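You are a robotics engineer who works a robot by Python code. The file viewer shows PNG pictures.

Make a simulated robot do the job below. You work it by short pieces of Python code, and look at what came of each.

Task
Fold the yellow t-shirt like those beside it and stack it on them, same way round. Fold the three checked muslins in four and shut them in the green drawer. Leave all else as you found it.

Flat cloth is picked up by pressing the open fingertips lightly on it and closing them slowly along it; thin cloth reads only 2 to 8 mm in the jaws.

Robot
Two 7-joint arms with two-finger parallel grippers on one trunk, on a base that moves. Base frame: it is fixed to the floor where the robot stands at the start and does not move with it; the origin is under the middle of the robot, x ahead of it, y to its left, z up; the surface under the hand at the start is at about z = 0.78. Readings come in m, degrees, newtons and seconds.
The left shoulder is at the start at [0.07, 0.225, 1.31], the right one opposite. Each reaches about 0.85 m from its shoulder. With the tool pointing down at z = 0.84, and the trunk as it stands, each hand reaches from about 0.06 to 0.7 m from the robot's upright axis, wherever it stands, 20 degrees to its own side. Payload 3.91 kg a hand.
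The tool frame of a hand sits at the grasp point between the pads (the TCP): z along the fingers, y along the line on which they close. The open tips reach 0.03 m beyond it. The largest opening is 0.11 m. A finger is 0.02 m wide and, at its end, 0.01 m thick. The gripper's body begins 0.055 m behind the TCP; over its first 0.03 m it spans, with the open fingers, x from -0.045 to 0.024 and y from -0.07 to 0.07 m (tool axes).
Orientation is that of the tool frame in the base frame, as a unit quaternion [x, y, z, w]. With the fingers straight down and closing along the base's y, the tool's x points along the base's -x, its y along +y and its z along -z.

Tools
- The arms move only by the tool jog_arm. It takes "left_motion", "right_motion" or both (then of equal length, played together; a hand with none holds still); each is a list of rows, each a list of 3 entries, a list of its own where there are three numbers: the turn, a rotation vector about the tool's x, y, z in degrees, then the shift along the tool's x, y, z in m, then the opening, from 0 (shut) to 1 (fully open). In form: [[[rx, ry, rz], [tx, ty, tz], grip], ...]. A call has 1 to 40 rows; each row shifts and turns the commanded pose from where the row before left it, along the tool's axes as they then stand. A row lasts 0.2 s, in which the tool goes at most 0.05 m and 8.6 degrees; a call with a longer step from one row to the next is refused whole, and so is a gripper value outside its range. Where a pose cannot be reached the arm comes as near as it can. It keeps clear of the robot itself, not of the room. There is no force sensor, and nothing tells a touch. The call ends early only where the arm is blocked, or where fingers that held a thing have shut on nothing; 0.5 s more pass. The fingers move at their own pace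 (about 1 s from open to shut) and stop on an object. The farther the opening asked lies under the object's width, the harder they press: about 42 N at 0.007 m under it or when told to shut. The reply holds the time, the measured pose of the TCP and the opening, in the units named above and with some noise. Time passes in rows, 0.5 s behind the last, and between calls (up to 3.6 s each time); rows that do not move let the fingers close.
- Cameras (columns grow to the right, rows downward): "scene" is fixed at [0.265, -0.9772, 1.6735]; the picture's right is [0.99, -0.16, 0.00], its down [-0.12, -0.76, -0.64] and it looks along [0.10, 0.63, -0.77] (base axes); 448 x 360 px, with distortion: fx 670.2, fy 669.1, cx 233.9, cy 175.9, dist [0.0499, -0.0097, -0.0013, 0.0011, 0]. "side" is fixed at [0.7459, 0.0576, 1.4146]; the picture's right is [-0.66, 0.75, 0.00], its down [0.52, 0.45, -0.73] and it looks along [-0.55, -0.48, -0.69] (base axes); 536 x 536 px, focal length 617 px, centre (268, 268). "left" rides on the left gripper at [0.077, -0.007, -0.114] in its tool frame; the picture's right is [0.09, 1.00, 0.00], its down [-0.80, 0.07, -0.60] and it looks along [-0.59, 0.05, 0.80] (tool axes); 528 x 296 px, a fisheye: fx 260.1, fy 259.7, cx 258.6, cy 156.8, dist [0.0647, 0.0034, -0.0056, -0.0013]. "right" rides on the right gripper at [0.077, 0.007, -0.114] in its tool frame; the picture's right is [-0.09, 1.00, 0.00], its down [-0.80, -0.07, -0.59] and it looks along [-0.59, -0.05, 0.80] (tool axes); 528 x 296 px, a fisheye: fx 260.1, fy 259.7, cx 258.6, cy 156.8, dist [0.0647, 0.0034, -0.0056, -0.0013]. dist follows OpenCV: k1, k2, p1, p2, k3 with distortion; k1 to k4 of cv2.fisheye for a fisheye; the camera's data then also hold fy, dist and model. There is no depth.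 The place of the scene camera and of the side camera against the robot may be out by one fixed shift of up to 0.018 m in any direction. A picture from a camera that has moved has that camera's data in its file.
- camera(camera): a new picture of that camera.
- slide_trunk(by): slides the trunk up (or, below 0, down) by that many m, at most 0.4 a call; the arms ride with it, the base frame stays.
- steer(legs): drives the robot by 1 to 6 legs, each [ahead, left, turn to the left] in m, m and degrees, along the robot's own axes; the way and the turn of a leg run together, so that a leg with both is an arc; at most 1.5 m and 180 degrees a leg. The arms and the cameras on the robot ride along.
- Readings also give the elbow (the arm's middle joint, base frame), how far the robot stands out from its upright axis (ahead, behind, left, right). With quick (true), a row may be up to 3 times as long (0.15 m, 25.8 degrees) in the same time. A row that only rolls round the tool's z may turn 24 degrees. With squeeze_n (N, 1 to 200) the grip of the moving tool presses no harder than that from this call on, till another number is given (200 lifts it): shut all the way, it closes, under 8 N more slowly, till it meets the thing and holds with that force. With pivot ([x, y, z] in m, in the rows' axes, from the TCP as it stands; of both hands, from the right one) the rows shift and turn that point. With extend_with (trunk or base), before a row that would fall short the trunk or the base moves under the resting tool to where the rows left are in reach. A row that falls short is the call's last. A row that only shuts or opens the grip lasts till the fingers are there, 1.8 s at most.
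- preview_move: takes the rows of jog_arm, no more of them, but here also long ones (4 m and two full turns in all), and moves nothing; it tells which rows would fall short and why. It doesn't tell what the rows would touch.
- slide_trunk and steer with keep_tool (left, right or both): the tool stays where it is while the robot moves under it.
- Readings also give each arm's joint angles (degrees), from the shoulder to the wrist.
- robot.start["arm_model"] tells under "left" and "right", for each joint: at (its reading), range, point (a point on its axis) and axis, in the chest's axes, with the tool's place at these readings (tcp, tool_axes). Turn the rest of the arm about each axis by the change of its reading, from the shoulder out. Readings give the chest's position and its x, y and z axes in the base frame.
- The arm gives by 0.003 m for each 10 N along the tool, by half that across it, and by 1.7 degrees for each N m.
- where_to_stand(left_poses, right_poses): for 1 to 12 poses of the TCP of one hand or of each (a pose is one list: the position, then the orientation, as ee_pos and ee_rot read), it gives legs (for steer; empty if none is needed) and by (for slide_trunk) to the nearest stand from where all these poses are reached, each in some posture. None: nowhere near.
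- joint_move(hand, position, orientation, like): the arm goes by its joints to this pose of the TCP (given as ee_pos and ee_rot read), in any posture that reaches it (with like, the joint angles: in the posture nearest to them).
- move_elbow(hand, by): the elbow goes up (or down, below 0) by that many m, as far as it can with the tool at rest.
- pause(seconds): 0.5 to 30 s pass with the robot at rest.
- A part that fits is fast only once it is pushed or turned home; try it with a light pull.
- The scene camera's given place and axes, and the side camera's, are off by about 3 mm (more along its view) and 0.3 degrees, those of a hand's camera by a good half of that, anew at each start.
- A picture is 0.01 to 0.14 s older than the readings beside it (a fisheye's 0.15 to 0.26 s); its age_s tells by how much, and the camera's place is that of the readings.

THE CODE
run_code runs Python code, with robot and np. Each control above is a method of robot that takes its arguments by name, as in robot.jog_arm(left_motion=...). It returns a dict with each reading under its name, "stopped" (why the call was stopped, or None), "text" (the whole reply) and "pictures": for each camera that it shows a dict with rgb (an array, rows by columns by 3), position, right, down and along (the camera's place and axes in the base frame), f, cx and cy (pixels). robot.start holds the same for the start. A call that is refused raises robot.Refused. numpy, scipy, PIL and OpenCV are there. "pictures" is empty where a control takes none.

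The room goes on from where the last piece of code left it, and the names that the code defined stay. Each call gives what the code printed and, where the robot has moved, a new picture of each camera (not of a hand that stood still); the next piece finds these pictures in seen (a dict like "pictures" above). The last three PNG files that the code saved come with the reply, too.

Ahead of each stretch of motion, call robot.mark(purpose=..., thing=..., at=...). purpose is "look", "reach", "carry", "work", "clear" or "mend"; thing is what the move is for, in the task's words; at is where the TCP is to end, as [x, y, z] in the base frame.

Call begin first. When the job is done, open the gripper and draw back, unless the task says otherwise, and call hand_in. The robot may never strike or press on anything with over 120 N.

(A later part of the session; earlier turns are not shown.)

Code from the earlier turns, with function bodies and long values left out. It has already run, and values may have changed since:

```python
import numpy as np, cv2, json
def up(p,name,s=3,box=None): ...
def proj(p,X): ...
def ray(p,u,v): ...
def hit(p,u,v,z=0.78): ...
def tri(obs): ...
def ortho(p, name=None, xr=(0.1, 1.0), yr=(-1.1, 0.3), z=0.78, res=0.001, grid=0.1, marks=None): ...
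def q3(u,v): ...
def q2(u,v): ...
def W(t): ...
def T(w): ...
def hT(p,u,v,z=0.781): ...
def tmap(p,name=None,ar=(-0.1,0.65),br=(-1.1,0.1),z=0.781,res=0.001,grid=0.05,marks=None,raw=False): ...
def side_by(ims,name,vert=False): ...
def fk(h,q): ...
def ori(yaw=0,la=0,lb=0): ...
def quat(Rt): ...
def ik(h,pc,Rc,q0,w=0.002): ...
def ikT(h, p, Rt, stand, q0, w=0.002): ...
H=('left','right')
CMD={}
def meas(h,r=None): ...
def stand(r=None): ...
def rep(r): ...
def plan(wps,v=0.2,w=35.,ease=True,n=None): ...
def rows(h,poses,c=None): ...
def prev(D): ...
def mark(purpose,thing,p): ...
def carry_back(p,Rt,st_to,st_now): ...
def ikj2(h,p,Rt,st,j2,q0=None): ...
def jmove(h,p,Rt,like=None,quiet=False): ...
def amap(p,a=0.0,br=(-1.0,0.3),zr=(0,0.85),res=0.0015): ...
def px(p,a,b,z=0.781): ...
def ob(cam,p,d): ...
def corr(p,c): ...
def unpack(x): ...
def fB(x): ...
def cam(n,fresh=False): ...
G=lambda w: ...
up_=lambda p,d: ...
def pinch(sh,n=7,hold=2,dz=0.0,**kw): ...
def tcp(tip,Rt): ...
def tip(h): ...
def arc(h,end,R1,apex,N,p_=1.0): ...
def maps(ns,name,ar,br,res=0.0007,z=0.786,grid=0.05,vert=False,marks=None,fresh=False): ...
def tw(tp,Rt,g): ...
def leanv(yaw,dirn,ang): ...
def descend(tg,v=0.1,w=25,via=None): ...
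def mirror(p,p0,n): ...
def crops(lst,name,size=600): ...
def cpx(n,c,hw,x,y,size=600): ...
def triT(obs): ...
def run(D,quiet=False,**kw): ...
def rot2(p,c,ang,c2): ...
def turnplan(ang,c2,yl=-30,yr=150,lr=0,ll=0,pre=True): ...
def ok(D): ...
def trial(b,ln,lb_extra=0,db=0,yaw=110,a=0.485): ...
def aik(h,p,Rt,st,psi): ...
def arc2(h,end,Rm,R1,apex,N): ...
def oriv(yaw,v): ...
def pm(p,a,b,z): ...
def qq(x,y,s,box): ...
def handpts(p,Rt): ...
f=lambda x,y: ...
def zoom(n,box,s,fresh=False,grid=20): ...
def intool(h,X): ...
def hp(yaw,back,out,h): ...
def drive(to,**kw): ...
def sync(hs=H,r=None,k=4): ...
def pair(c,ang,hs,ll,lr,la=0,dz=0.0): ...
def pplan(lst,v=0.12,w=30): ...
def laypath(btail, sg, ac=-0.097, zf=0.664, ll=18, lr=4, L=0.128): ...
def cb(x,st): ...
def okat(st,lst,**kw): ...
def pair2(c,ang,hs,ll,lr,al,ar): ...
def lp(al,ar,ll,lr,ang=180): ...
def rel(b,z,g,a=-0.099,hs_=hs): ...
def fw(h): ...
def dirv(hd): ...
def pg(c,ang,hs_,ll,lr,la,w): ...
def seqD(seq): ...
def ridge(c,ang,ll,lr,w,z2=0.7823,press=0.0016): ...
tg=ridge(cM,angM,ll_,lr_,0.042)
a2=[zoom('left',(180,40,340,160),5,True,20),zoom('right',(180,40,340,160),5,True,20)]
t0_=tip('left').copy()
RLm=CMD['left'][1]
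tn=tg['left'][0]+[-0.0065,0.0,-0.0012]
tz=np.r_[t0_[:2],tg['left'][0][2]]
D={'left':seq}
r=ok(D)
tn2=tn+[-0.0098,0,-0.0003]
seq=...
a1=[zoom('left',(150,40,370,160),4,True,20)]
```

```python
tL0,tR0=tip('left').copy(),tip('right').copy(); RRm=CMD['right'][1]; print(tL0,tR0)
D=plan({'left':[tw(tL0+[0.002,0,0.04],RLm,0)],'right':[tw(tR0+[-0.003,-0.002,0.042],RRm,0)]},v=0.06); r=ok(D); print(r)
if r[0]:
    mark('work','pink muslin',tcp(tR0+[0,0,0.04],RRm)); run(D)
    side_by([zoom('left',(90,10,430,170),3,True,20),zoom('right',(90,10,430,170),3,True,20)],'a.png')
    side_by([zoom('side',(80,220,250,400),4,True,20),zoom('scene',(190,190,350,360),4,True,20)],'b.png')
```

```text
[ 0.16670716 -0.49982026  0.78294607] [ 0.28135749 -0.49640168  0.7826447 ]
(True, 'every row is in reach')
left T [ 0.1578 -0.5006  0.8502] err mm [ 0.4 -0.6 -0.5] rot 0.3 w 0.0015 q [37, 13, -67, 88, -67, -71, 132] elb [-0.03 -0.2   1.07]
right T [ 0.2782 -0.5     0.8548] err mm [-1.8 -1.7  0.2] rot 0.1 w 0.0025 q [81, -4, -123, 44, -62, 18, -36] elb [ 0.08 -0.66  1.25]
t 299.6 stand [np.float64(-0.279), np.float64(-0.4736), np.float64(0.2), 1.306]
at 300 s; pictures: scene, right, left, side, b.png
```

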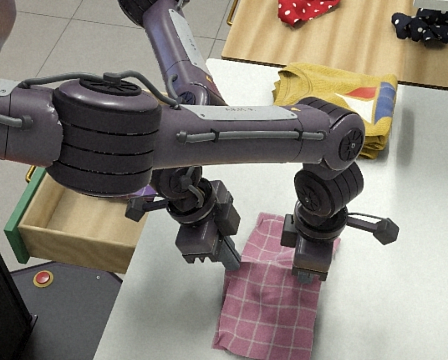

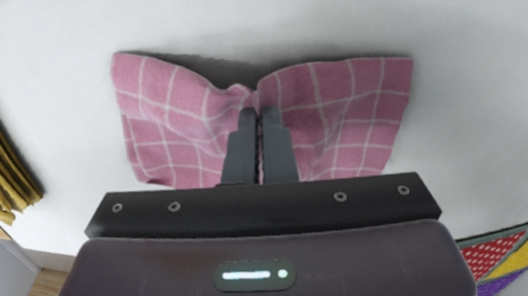

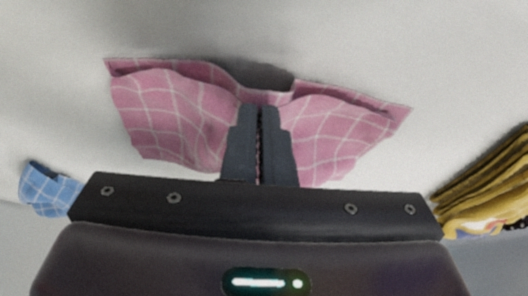

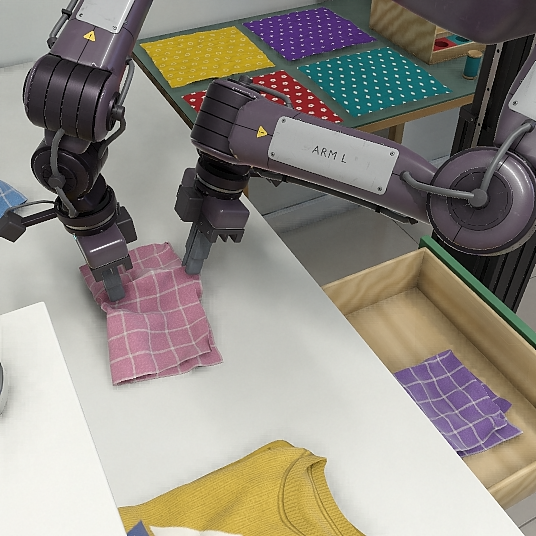

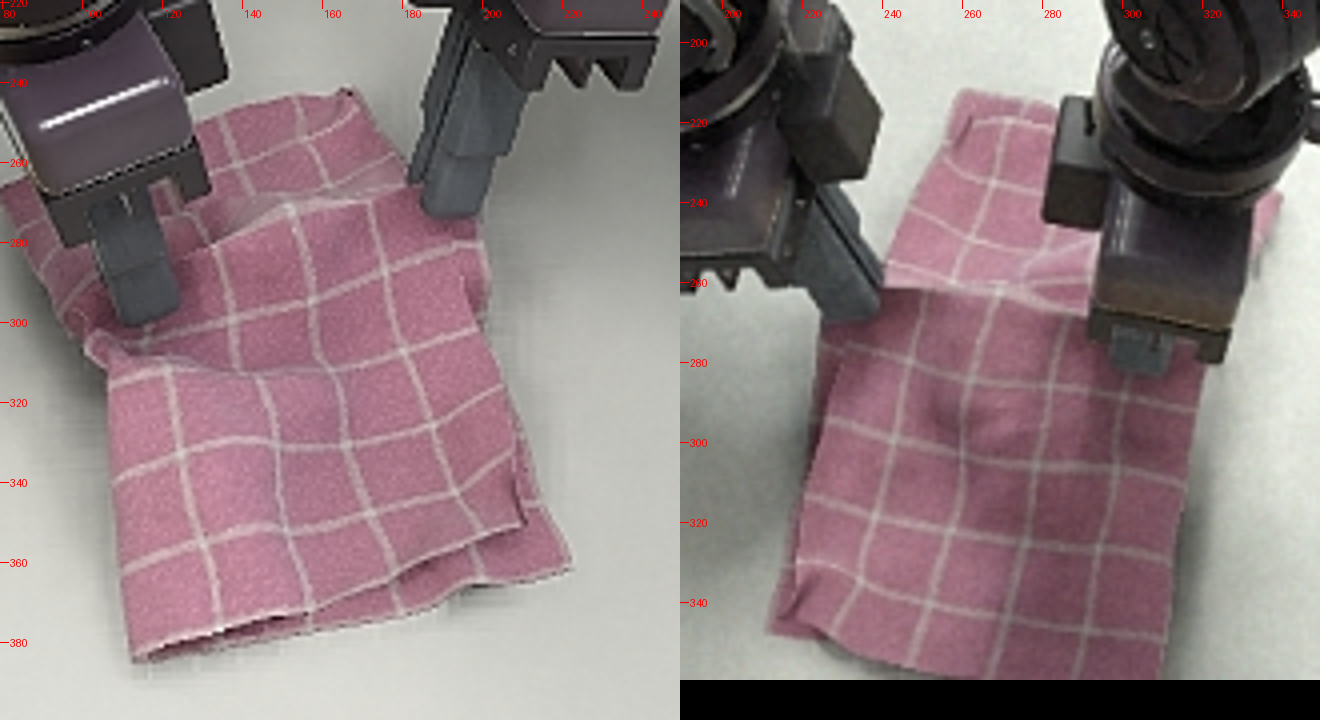

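```python
cs,cd,cl,cr=[cam(n,True) for n in('scene','side','left','right')]
side_by([zoom(cl,(170,40,350,140),6,False,10),zoom(cd,(165,250,225,320),9,False,10)],'a.png')
```

```text
at 300 s; pictures: a.png
```

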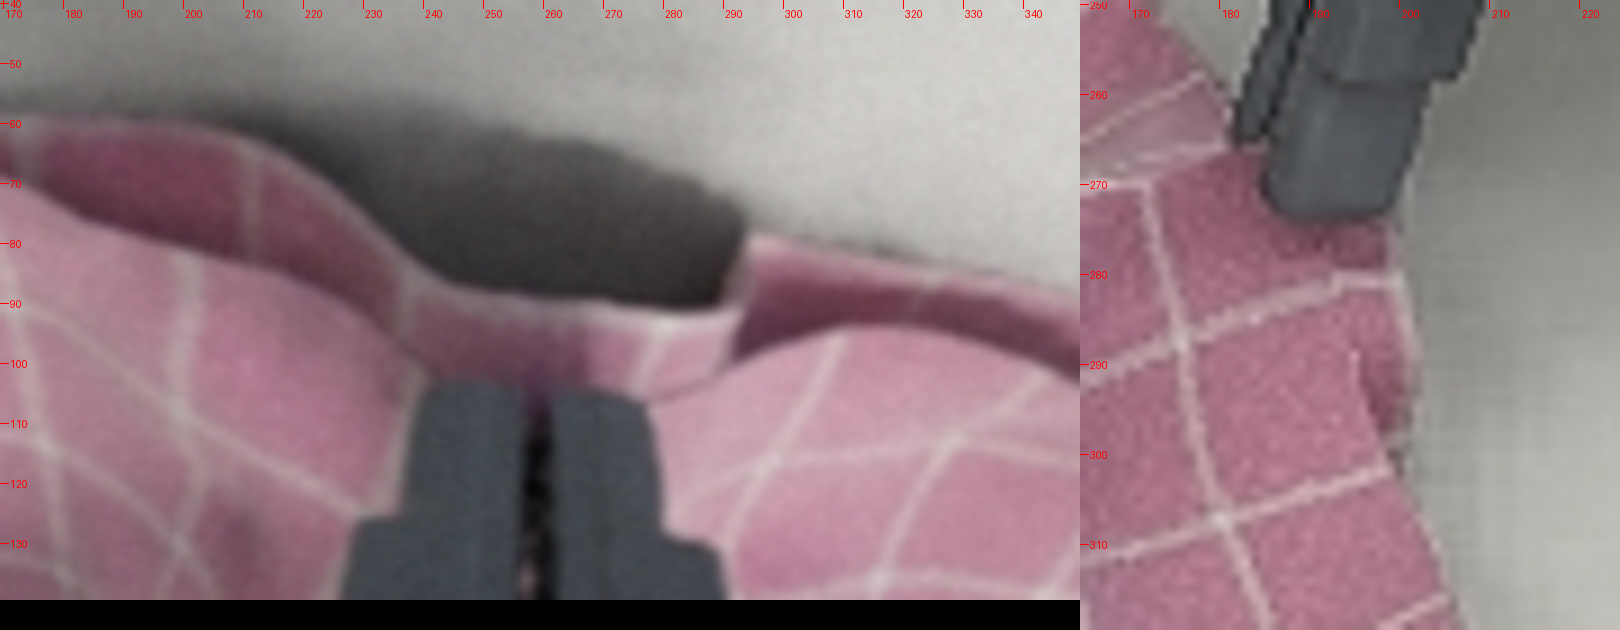

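```python
print(triT([(cl,279,91.5),(cd,199.5,280.5)]))
print(triT([(cl,290,91),(cd,201.5,291)]))
print('end +b',triT([(cl,412,108),(cd,222,361.5)]),'end -b',triT([(cl,104,59),(cs,211,346)]))
zoom(cl,(90,40,430,150),5,False,10).save('a.png')
```

```text
(array([ 0.1594, -0.4906,  0.8062]), array([0.0007, 0.0007]))
(array([ 0.1634, -0.4806,  0.7979]), array([0.0016, 0.0016]))
end +b (array([ 0.1825, -0.3665,  0.7784]), array([0.0004, 0.0004])) end -b (array([ 0.1598, -0.6184,  0.782 ]), array([0.0006, 0.0006]))
at 300 s; pictures: a.png
```

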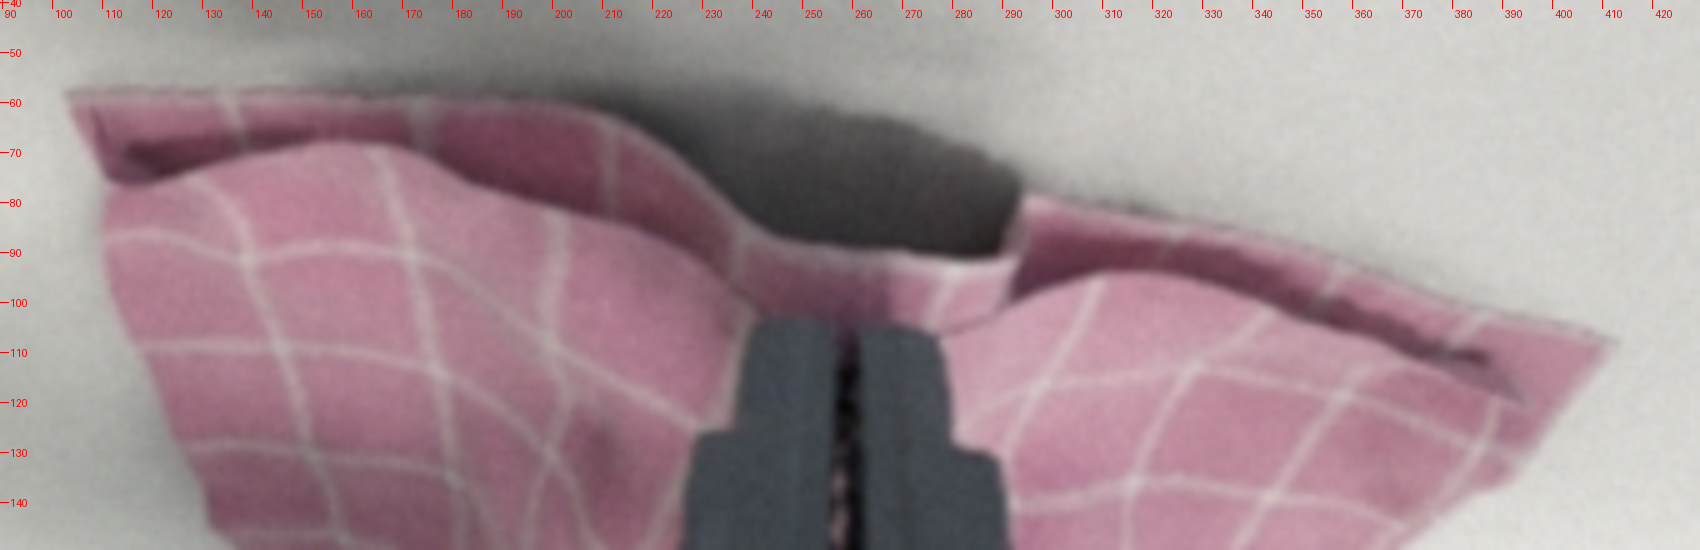

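```python
t1=tip('left').copy(); t2=np.array([0.181,-0.4925,0.7965])
seq=[tw(t1+[0,0.001,-0.002],RLm,G(0.016)),tw(t1+[0.002,0.004,-0.004],RLm,G(0.036)),tw(t1+[0.006,0.007,-0.006],RLm,G(0.05)),tw([0.18,-0.4925,0.812],RLm,G(0.05)),tw(up_(t2,0.006),RLm,G(0.05)),tw(t2,RLm,G(0.05))]
D={'left':seq}; r=ok(D); print(r)
if r[0]:
    mark('mend','pink muslin',tcp(t2,RLm)); run(D)
    side_by([zoom('left',(170,50,350,160),6,True,10),zoom('side',(150,240,235,330),7,True,10)],'a.png')
```

```text
(True, 'every row is in reach')
left T [ 0.1704 -0.4923  0.8241] err mm [ 0.8  0.4 -0.2] rot 0.2 w 0.0503 q [39, 15, -73, 84, -57, -65, 126] elb [-0.02 -0.19  1.08]
right T [ 0.278  -0.4998  0.8548] err mm [-2.  -1.5  0.2] rot 0.1 w 0.0025 q [81, -4, -123, 44, -62, 18, -36] elb [ 0.08 -0.66  1.25]
t 301.2 stand [np.float64(-0.279), np.float64(-0.4736), np.float64(0.2), 1.306]
at 301 s; pictures: scene, left, side, a.png
```

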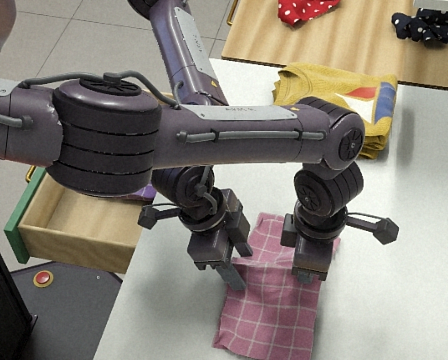

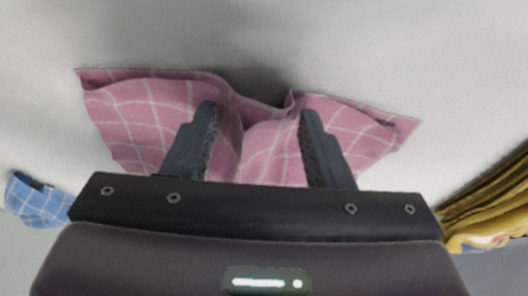

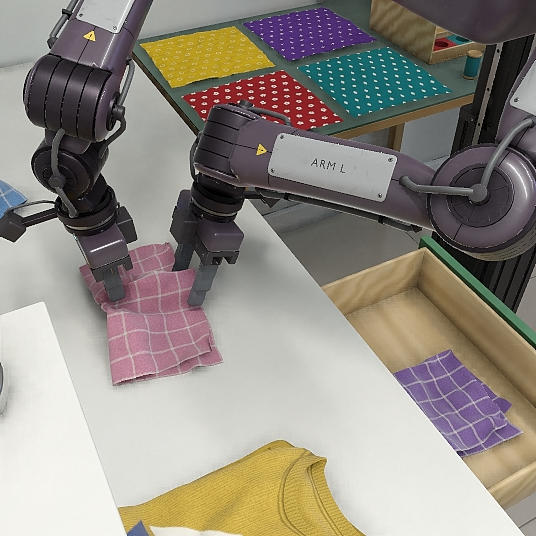

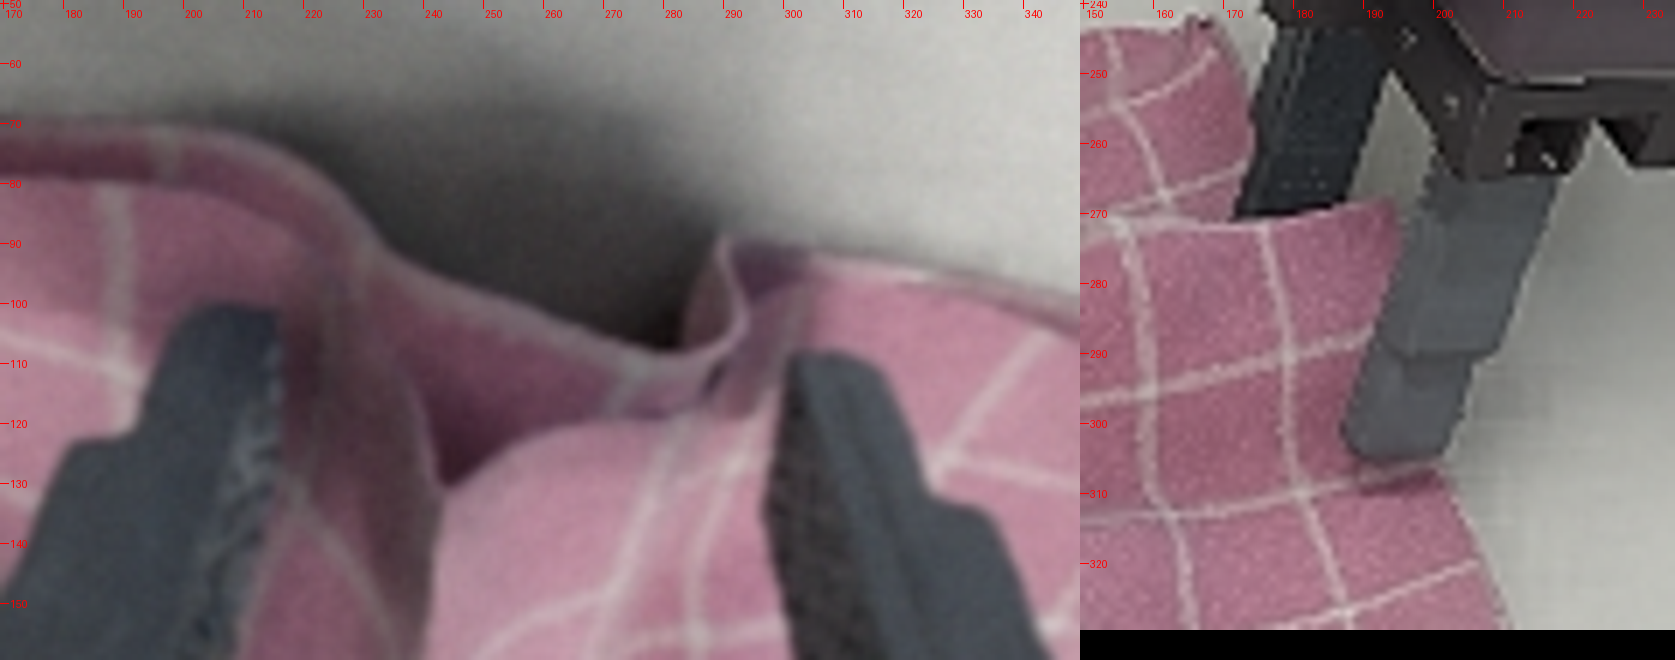

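```python
seq=[tw(t2+[0,-0.0005*i,min(i,3)*0.0015],RLm,G(0.05*(1-i/6))) for i in range(1,7)]; seq+=[seq[-1]]
try: run({'left':seq})
except RuntimeError: run({'left':[(CMD['left'][0],CMD['left'][1],0.0)]})
side_by([zoom('left',(170,50,350,160),6,True,10),zoom('side',(100,230,235,390),4,True,10)],'a.png')
```

```text
left T [ 0.1697 -0.4956  0.8285] err mm [ 0.1  0.1 -0.3] rot 0.3 w 0.0029 q [39, 14, -72, 85, -58, -66, 127] elb [-0.02 -0.2   1.08]
right T [ 0.278  -0.4998  0.8548] err mm [-2.  -1.5  0.2] rot 0.1 w 0.0025 q [81, -4, -123, 44, -62, 18, -36] elb [ 0.08 -0.66  1.25]
t 303.6 stand [np.float64(-0.279), np.float64(-0.4736), np.float64(0.2), 1.306]
at 304 s; pictures: scene, left, side, a.png
```

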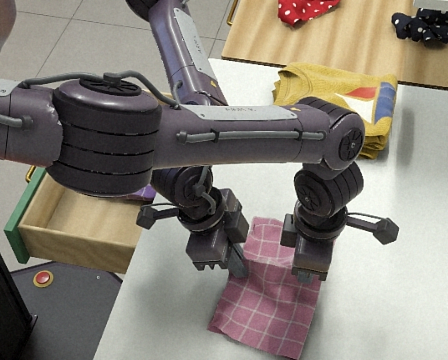

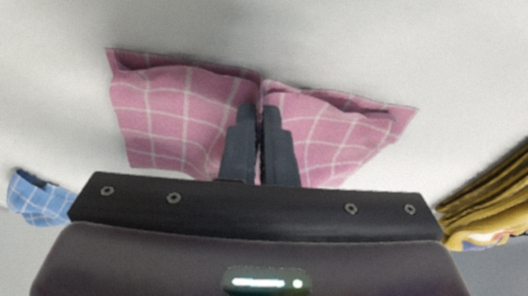

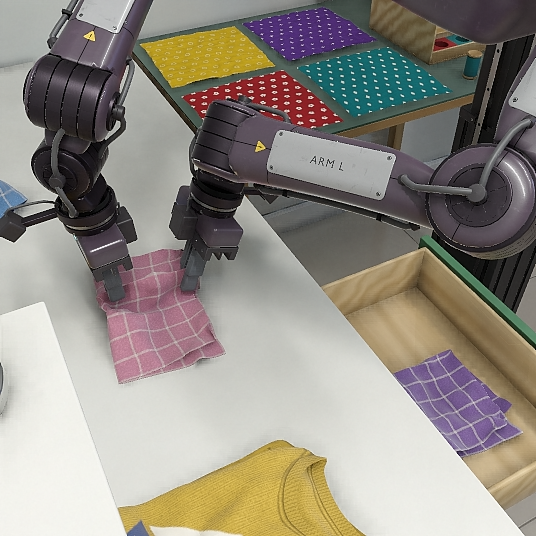

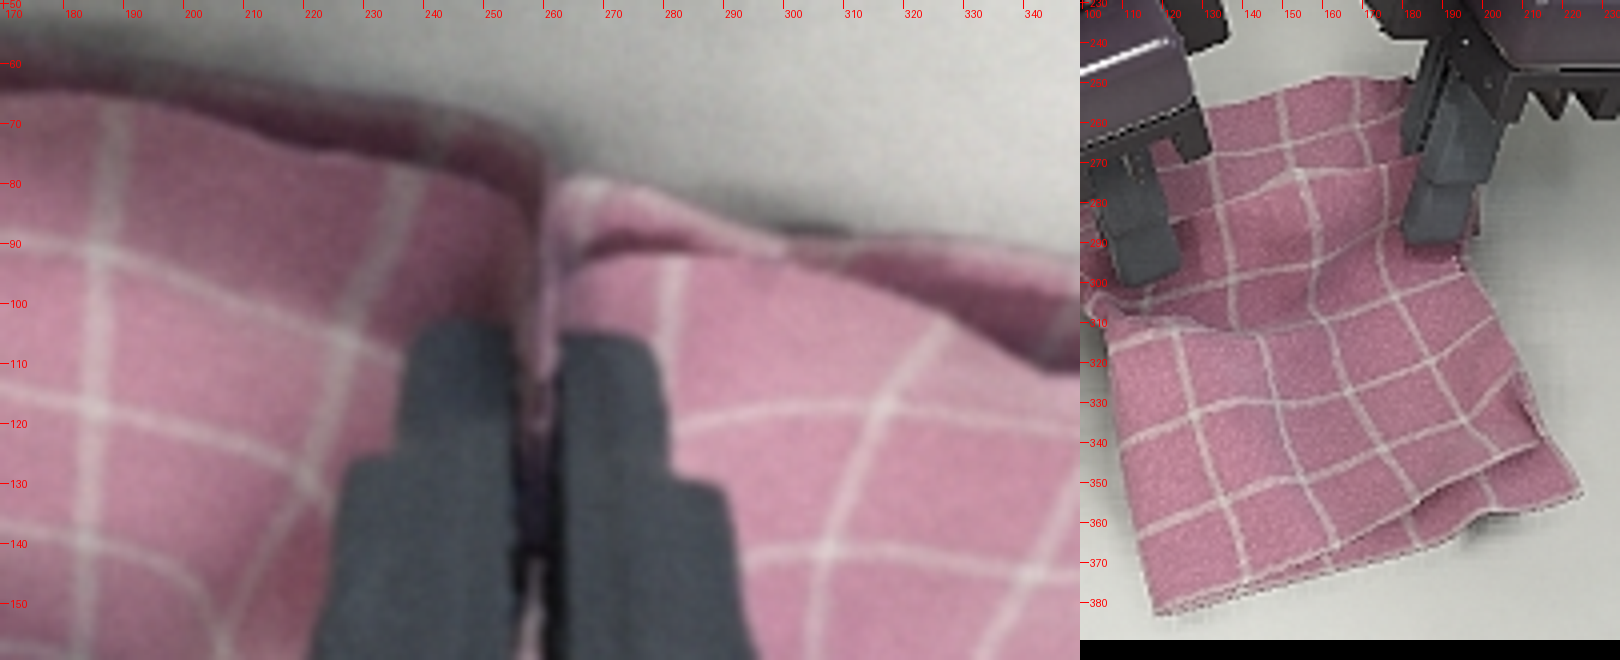

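```python
hs=0.0485; DZ=-0.006
def pr(c,ll,lr,al=0,ar=0,dz=None,w=0.0,ang=180):
    dz=DZ if dz is None else dz
    L=pair(c,ang,hs,ll,lr,al,dz)[0]; Rr=pair(c,ang,hs,ll,lr,ar,dz)[1]; return (L[0],L[1],G(w)),(Rr[0],Rr[1],G(w))
D=pplan([pr([0.228,-0.497,0.86],22,3),pr([0.215,-0.492,0.94],22,3)],v=0.1); r=ok(D); print(r)
if r[0]:
    mark('work','pink muslin',[0.215,-0.492,0.97]); run(D)
def lp2(b0,b1,zf,al,ar,ll=19,lr=3,ac=-0.101,L=0.122):
    F=[(0,L+0.008,0),(0.09,L-0.004,.1),(0.31,L-0.02,.35),(0.56,0.077,.6),(0.79,0.047,.85),(0.95,0.024,1),(1,0.015,1)]
    return [pr([ac,b0+(b1-b0)*f,zf+z],ll,lr,al*k,ar*k,dz=DZ*(1-0.7*k)) for f,z,k in F]
for st in([-0.48,-0.31,0],[-0.52,-0.31,0],[-0.52,-0.35,0],[-0.48,-0.35,0],[-0.55,-0.33,0]):
  for al,ar in((4,0),(7,2)):
    lst=[pr([-0.09,-0.26,0.90],20,3)]+lp2(-0.255,-0.412,0.658,al,ar)+[pr([-0.101,-0.425,0.672],19,3,al,ar),pr([-0.101,-0.42,0.83],19,3,al,ar)]
    r=okat(st,lst,v=0.1); print(st,al,ar,r[0],'' if r[0] else r[1][:120])
side_by([zoom('left',(160,0,360,150),4,True,20),zoom('right',(160,0,360,150),4,True,20)],'a.png')
side_by([zoom('side',(80,200,270,380),4,True,20),zoom('scene',(180,170,350,350),4,True,20)],'b.png')
```

```text
(True, 'every row is in reach')
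left T [ 0.155  -0.492   0.9613] err mm [-0.2 -0.  -0.5] rot 0.3 w 0.0029 q [12, 6, -43, 110, -19, -99, 62] elb [-0.14 -0.23  1.02]
right T [ 0.2626 -0.4937  0.9759] err mm [-2.5 -1.7 -0.1] rot 0.3 w 0.0025 q [95, 4, -113, 65, -73, 16, -28] elb [ 0.09 -0.7   1.32]
t 306.8 stand [np.float64(-0.279), np.float64(-0.4736), np.float64(0.2), 1.3059]
[-0.48, -0.31, 0] 4 0 True 
[-0.48, -0.31, 0] 7 2 True 
[-0.52, -0.31, 0] 4 0 True 
[-0.52, -0.31, 0] 7 2 True 
[-0.52, -0.35, 0] 4 0 True 
[-0.52, -0.35, 0] 7 2 True 
[-0.48, -0.35, 0] 4 0 True 
[-0.48, -0.35, 0] 7 2 True 
[-0.55, -0.33, 0] 4 0 True 
[-0.55, -0.33, 0] 7 2 True
at 307 s; pictures: scene, right, left, side, a.png, b.png
```

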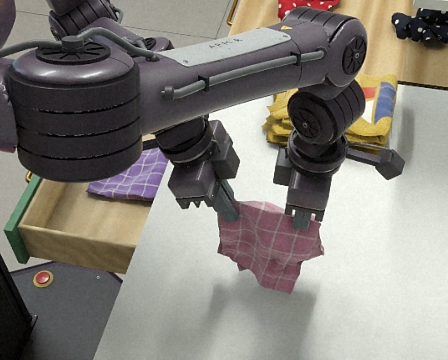

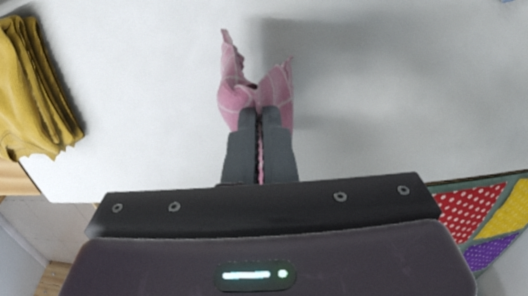

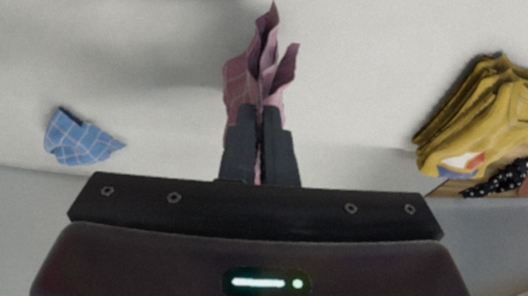

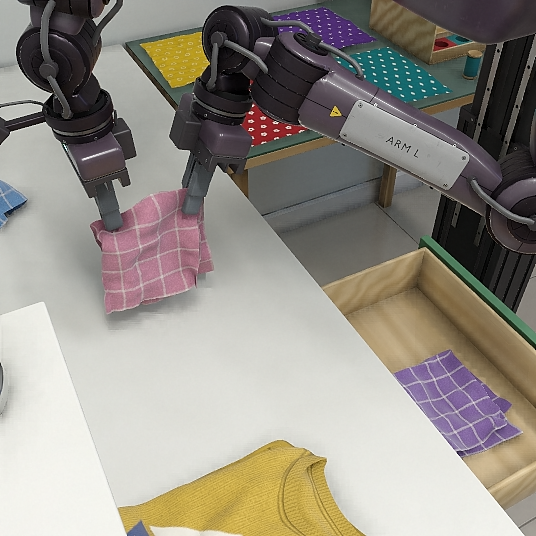

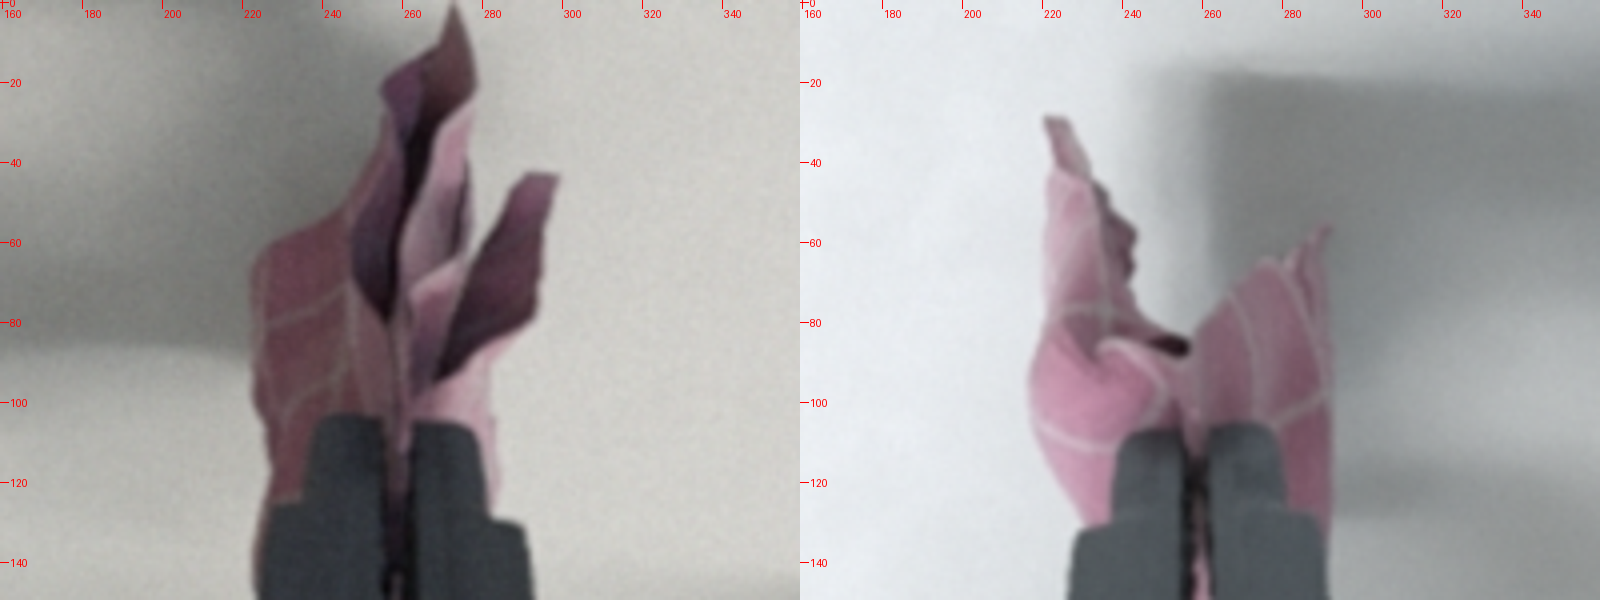

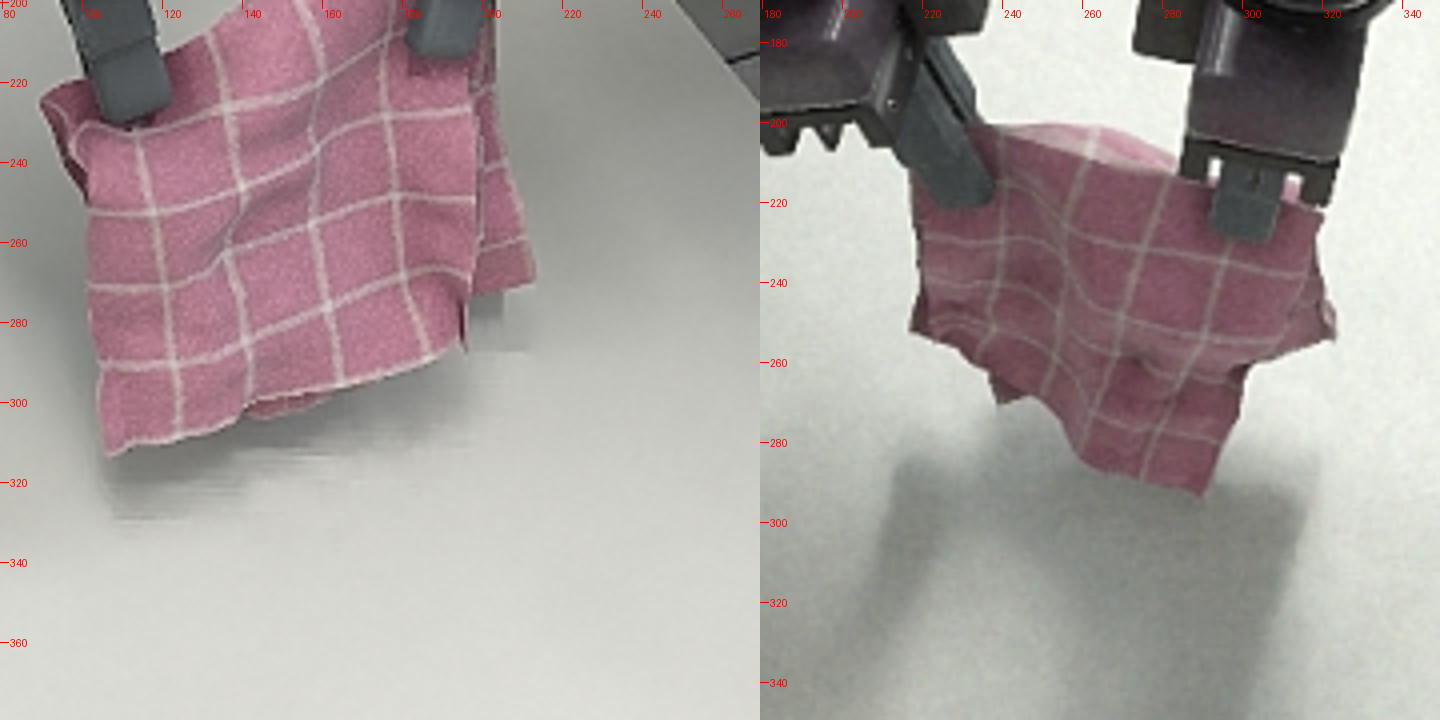

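```python
st=[-0.53,-0.315,0]
mark('carry','pink muslin',[-0.10,-0.41,0.70])
drive(st); sync()
D=pplan([pr([-0.085,-0.285,0.90],20,3),pr([-0.098,-0.258,0.815],19,3)],v=0.13); r=ok(D); print(r)
if r[0]: run(D)
side_by([zoom('left',(120,0,400,150),3,True,20),zoom('right',(120,0,400,150),3,True,20)],'a.png')
side_by([zoom('side',(370,300,536,470),4,True,20),zoom('scene',(50,80,210,250),4,True,20)],'b.png')
```

```text
left T [-0.095  -0.3334  0.9615] err mm [ 0.2  5.6 -0.3] rot 0.3 w 0.0029 q [12, 6, -43, 110, -19, -99, 62] elb [-0.38 -0.07  1.02]
right T [ 0.0121 -0.3361  0.9761] err mm [-2.4  3.4  0.1] rot 0.3 w 0.0025 q [95, 5, -113, 65, -73, 16, -28] elb [-0.16 -0.55  1.32]
t 309.9 stand [np.float64(-0.5294), np.float64(-0.3183), np.float64(-0.1), 1.3059]
(True, 'every row is in reach')
left T [-0.1566 -0.2585  0.8375] err mm [-0.3 -0.5  0.1] rot 0.1 w 0.0029 q [1, 25, -46, 111, -15, -80, 66] elb [-0.44  0.02  1.03]
right T [-0.0473 -0.2576  0.8513] err mm [0.7 0.4 0.3] rot 0.2 w 0.0025 q [80, -9, -117, 55, -64, 8, -22] elb [-0.17 -0.48  1.24]
t 312.9 stand [np.float64(-0.5294), np.float64(-0.3183), np.float64(-0.1), 1.3059]
at 314 s; pictures: scene, right, left, side, a.png, b.png
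```

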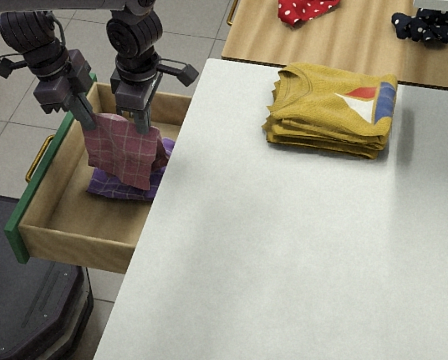

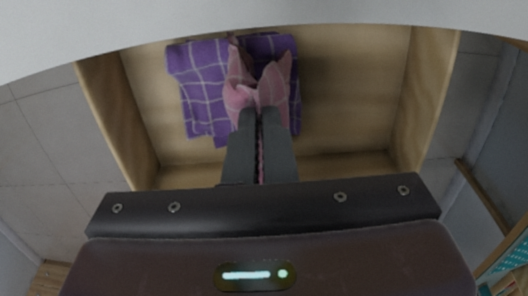

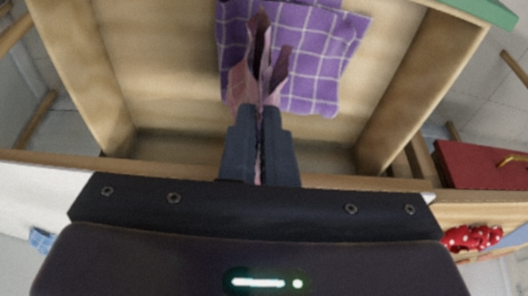

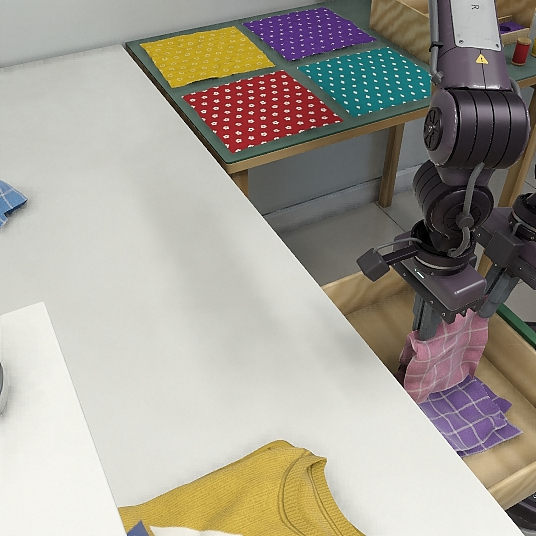

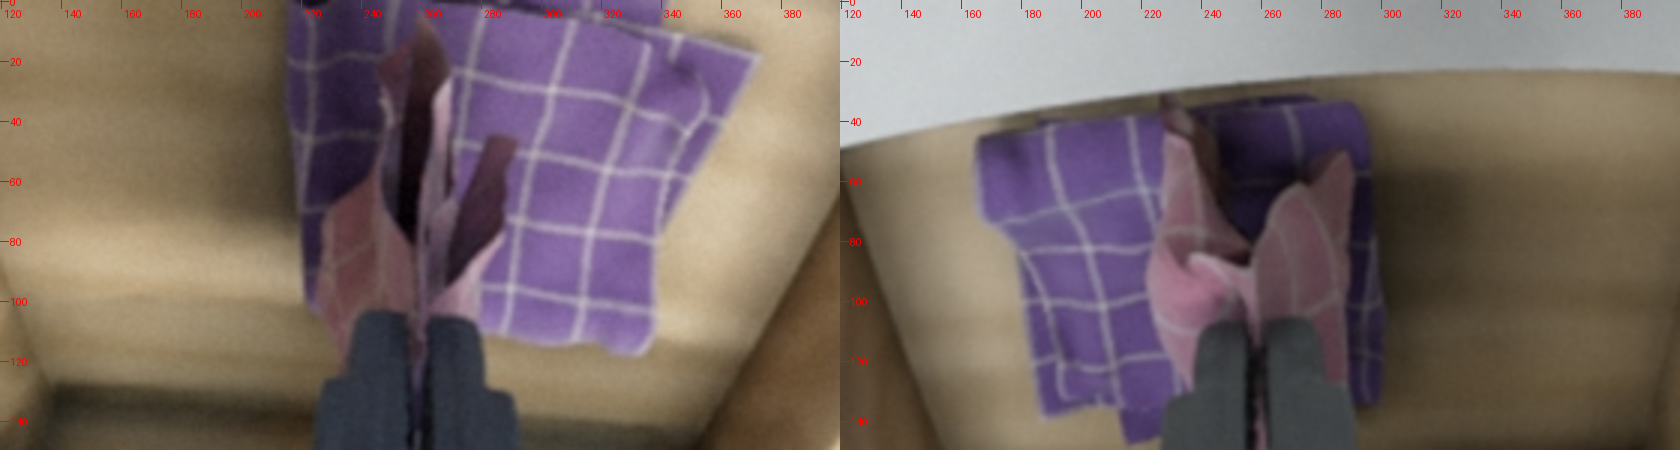

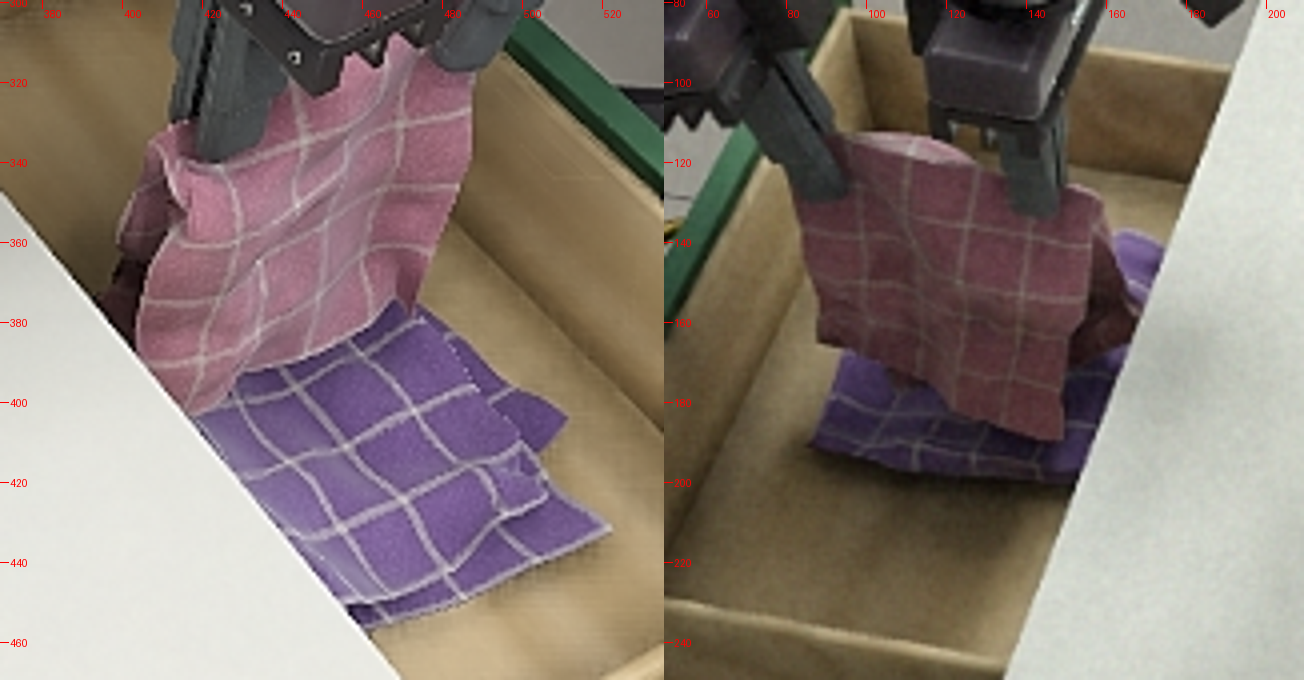

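```python
al,ar=4,0
pts=[(-0.259,0.797,0),(-0.272,0.786,.1),(-0.305,0.767,.35),(-0.345,0.738,.6),(-0.383,0.706,.85),(-0.408,0.683,1),(-0.416,0.674,1)]
lst=[pr([-0.100,b,z],19,3,al*k,ar*k,dz=DZ*(1-0.7*k)) for b,z,k in pts]
D=pplan(lst,v=0.09); r=ok(D); print(r,len(D['left']))
for k in(0,1):
    P=handpts(*lst[-1][k][:2]); print(P[:8][P[:8,2]<0.775].round(3).tolist(),P[8:][np.argmin(P[8:,2])].round(3))
```

```text
(True, 'every row is in reach') 15
[[-0.134, -0.479, 0.772], [-0.133, -0.34, 0.762], [-0.2, -0.48, 0.749], [-0.198, -0.341, 0.74]] [-0.291 -0.379  0.748]
[[-0.092, -0.346, 0.763], [-0.092, -0.486, 0.763], [-0.023, -0.346, 0.759], [-0.023, -0.486, 0.759]] [ 0.065 -0.386  0.79 ]
at 314 s; pictures: scene, side
```

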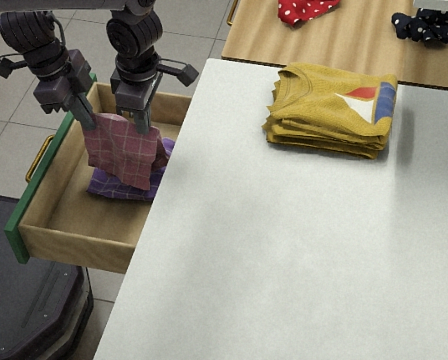

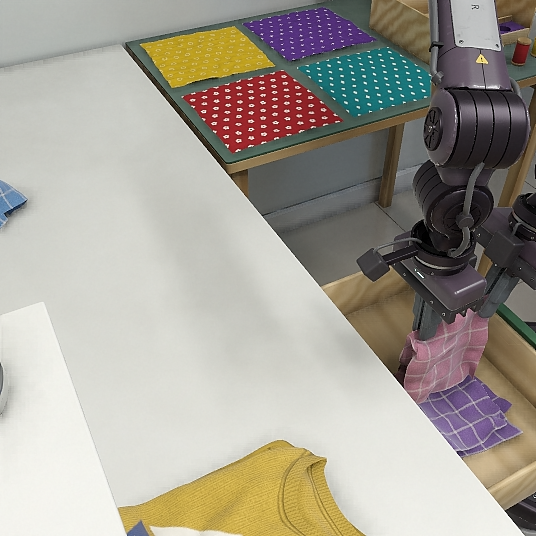

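```python
lst=[pr([-0.100,b,z],19,3,al*k,ar*k,dz=DZ*(1-k)) for b,z,k in pts]
D=pplan(lst,v=0.09); r=ok(D); print(r,len(D['left']))
if r[0]: run(D)
side_by([zoom('side',(320,260,536,470),4,True,20),zoom('scene',(10,110,200,280),4,True,20)],'b.png')
```

```text
(True, 'every row is in reach') 15
left T [-0.1583 -0.4133  0.7026] err mm [0.  0.7 0.3] rot 0.3 w 0.0029 q [17, 2, -73, 66, 0, -60, 73] elb [-0.37 -0.1   1.02]
right T [-0.0492 -0.4148  0.7038] err mm [ 0.7  1.2 -0.2] rot 0.2 w 0.0025 q [65, 5, -127, 49, -47, 6, -37] elb [-0.19 -0.55  1.17]
t 317.7 stand [np.float64(-0.5294), np.float64(-0.3183), np.float64(-0.1), 1.3063]
at 318 s; pictures: scene, right, left, side, b.png
```

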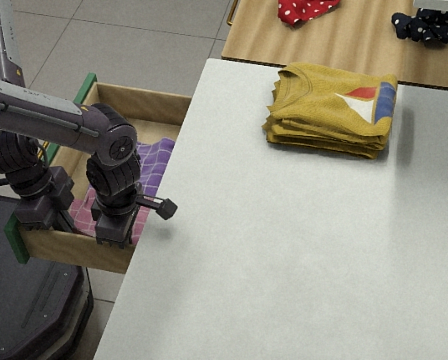

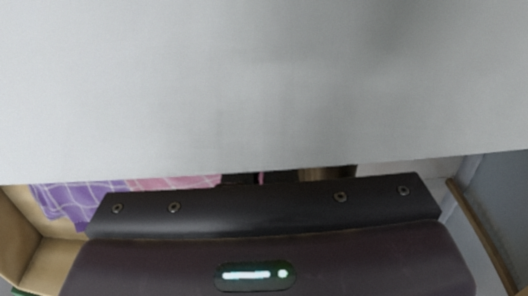

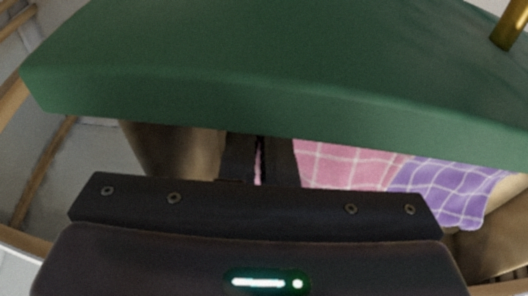

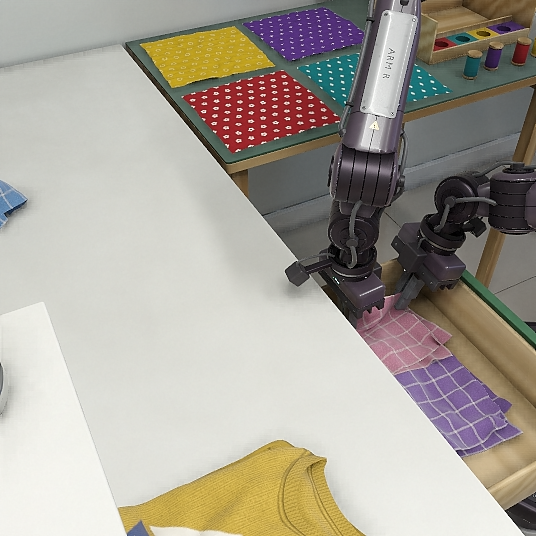

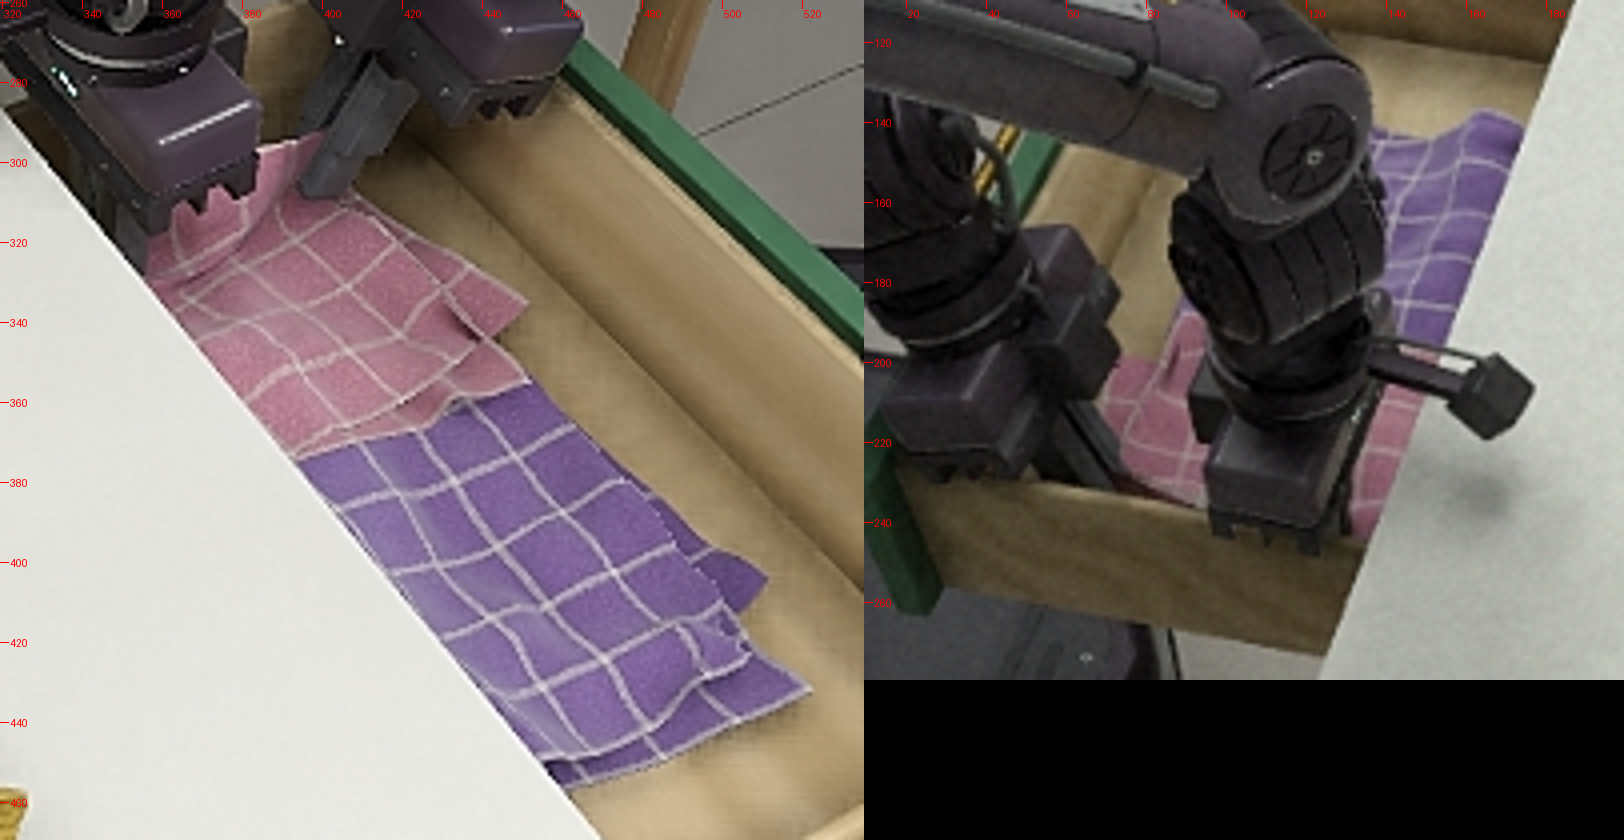

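```python
seq=[pr([-0.100,b,z],19,3,al_,ar_,dz=0,w=w) for b,z,al_,ar_,w in((-0.417,0.674,4,1,0.008),(-0.419,0.674,5,3,0.014),(-0.421,0.674,6,5,0.015),(-0.424,0.678,7,7,0.015),(-0.428,0.686,8,8,0.015),(-0.430,0.697,8,8,0.015),(-0.430,0.712,8,8,0.015),(-0.427,0.745,7,7,0.016),(-0.423,0.785,5,5,0.02),(-0.42,0.825,3,3,0.024),(-0.42,0.85,2,2,0.028))]
D=seqD(seq); r=ok(D); print(r)
if r[0]:
    mark('clear','pink muslin',[-0.10,-0.42,0.88]); run(D)
    maps(['right','left','scene','side'],'a.png',(-0.23,0.02),(-0.48,-0.25),res=0.0005,z=0.666,grid=0.05,fresh=True)
    side_by([zoom('scene',(45,160,175,260),6,True,20),zoom('side',(330,270,480,400),5,True,20)],'b.png')
```

```text
(True, 'every row is in reach')
left T [-0.1589 -0.4193  0.8789] err mm [-0.6 -0.3  0.6] rot 0.2 w 0.0279 q [16, 5, -64, 97, -4, -90, 69] elb [-0.37 -0.08  1.02]
right T [-0.049  -0.4186  0.8801] err mm [0.9 0.4 0.2] rot 0.3 w 0.0286 q [85, 20, -114, 82, -67, 0, -28] elb [-0.18 -0.63  1.27]
t 320.4 stand [np.float64(-0.5294), np.float64(-0.3183), np.float64(-0.1), 1.306]
at 320 s; pictures: scene, right, left, side, a.png, b.png
```

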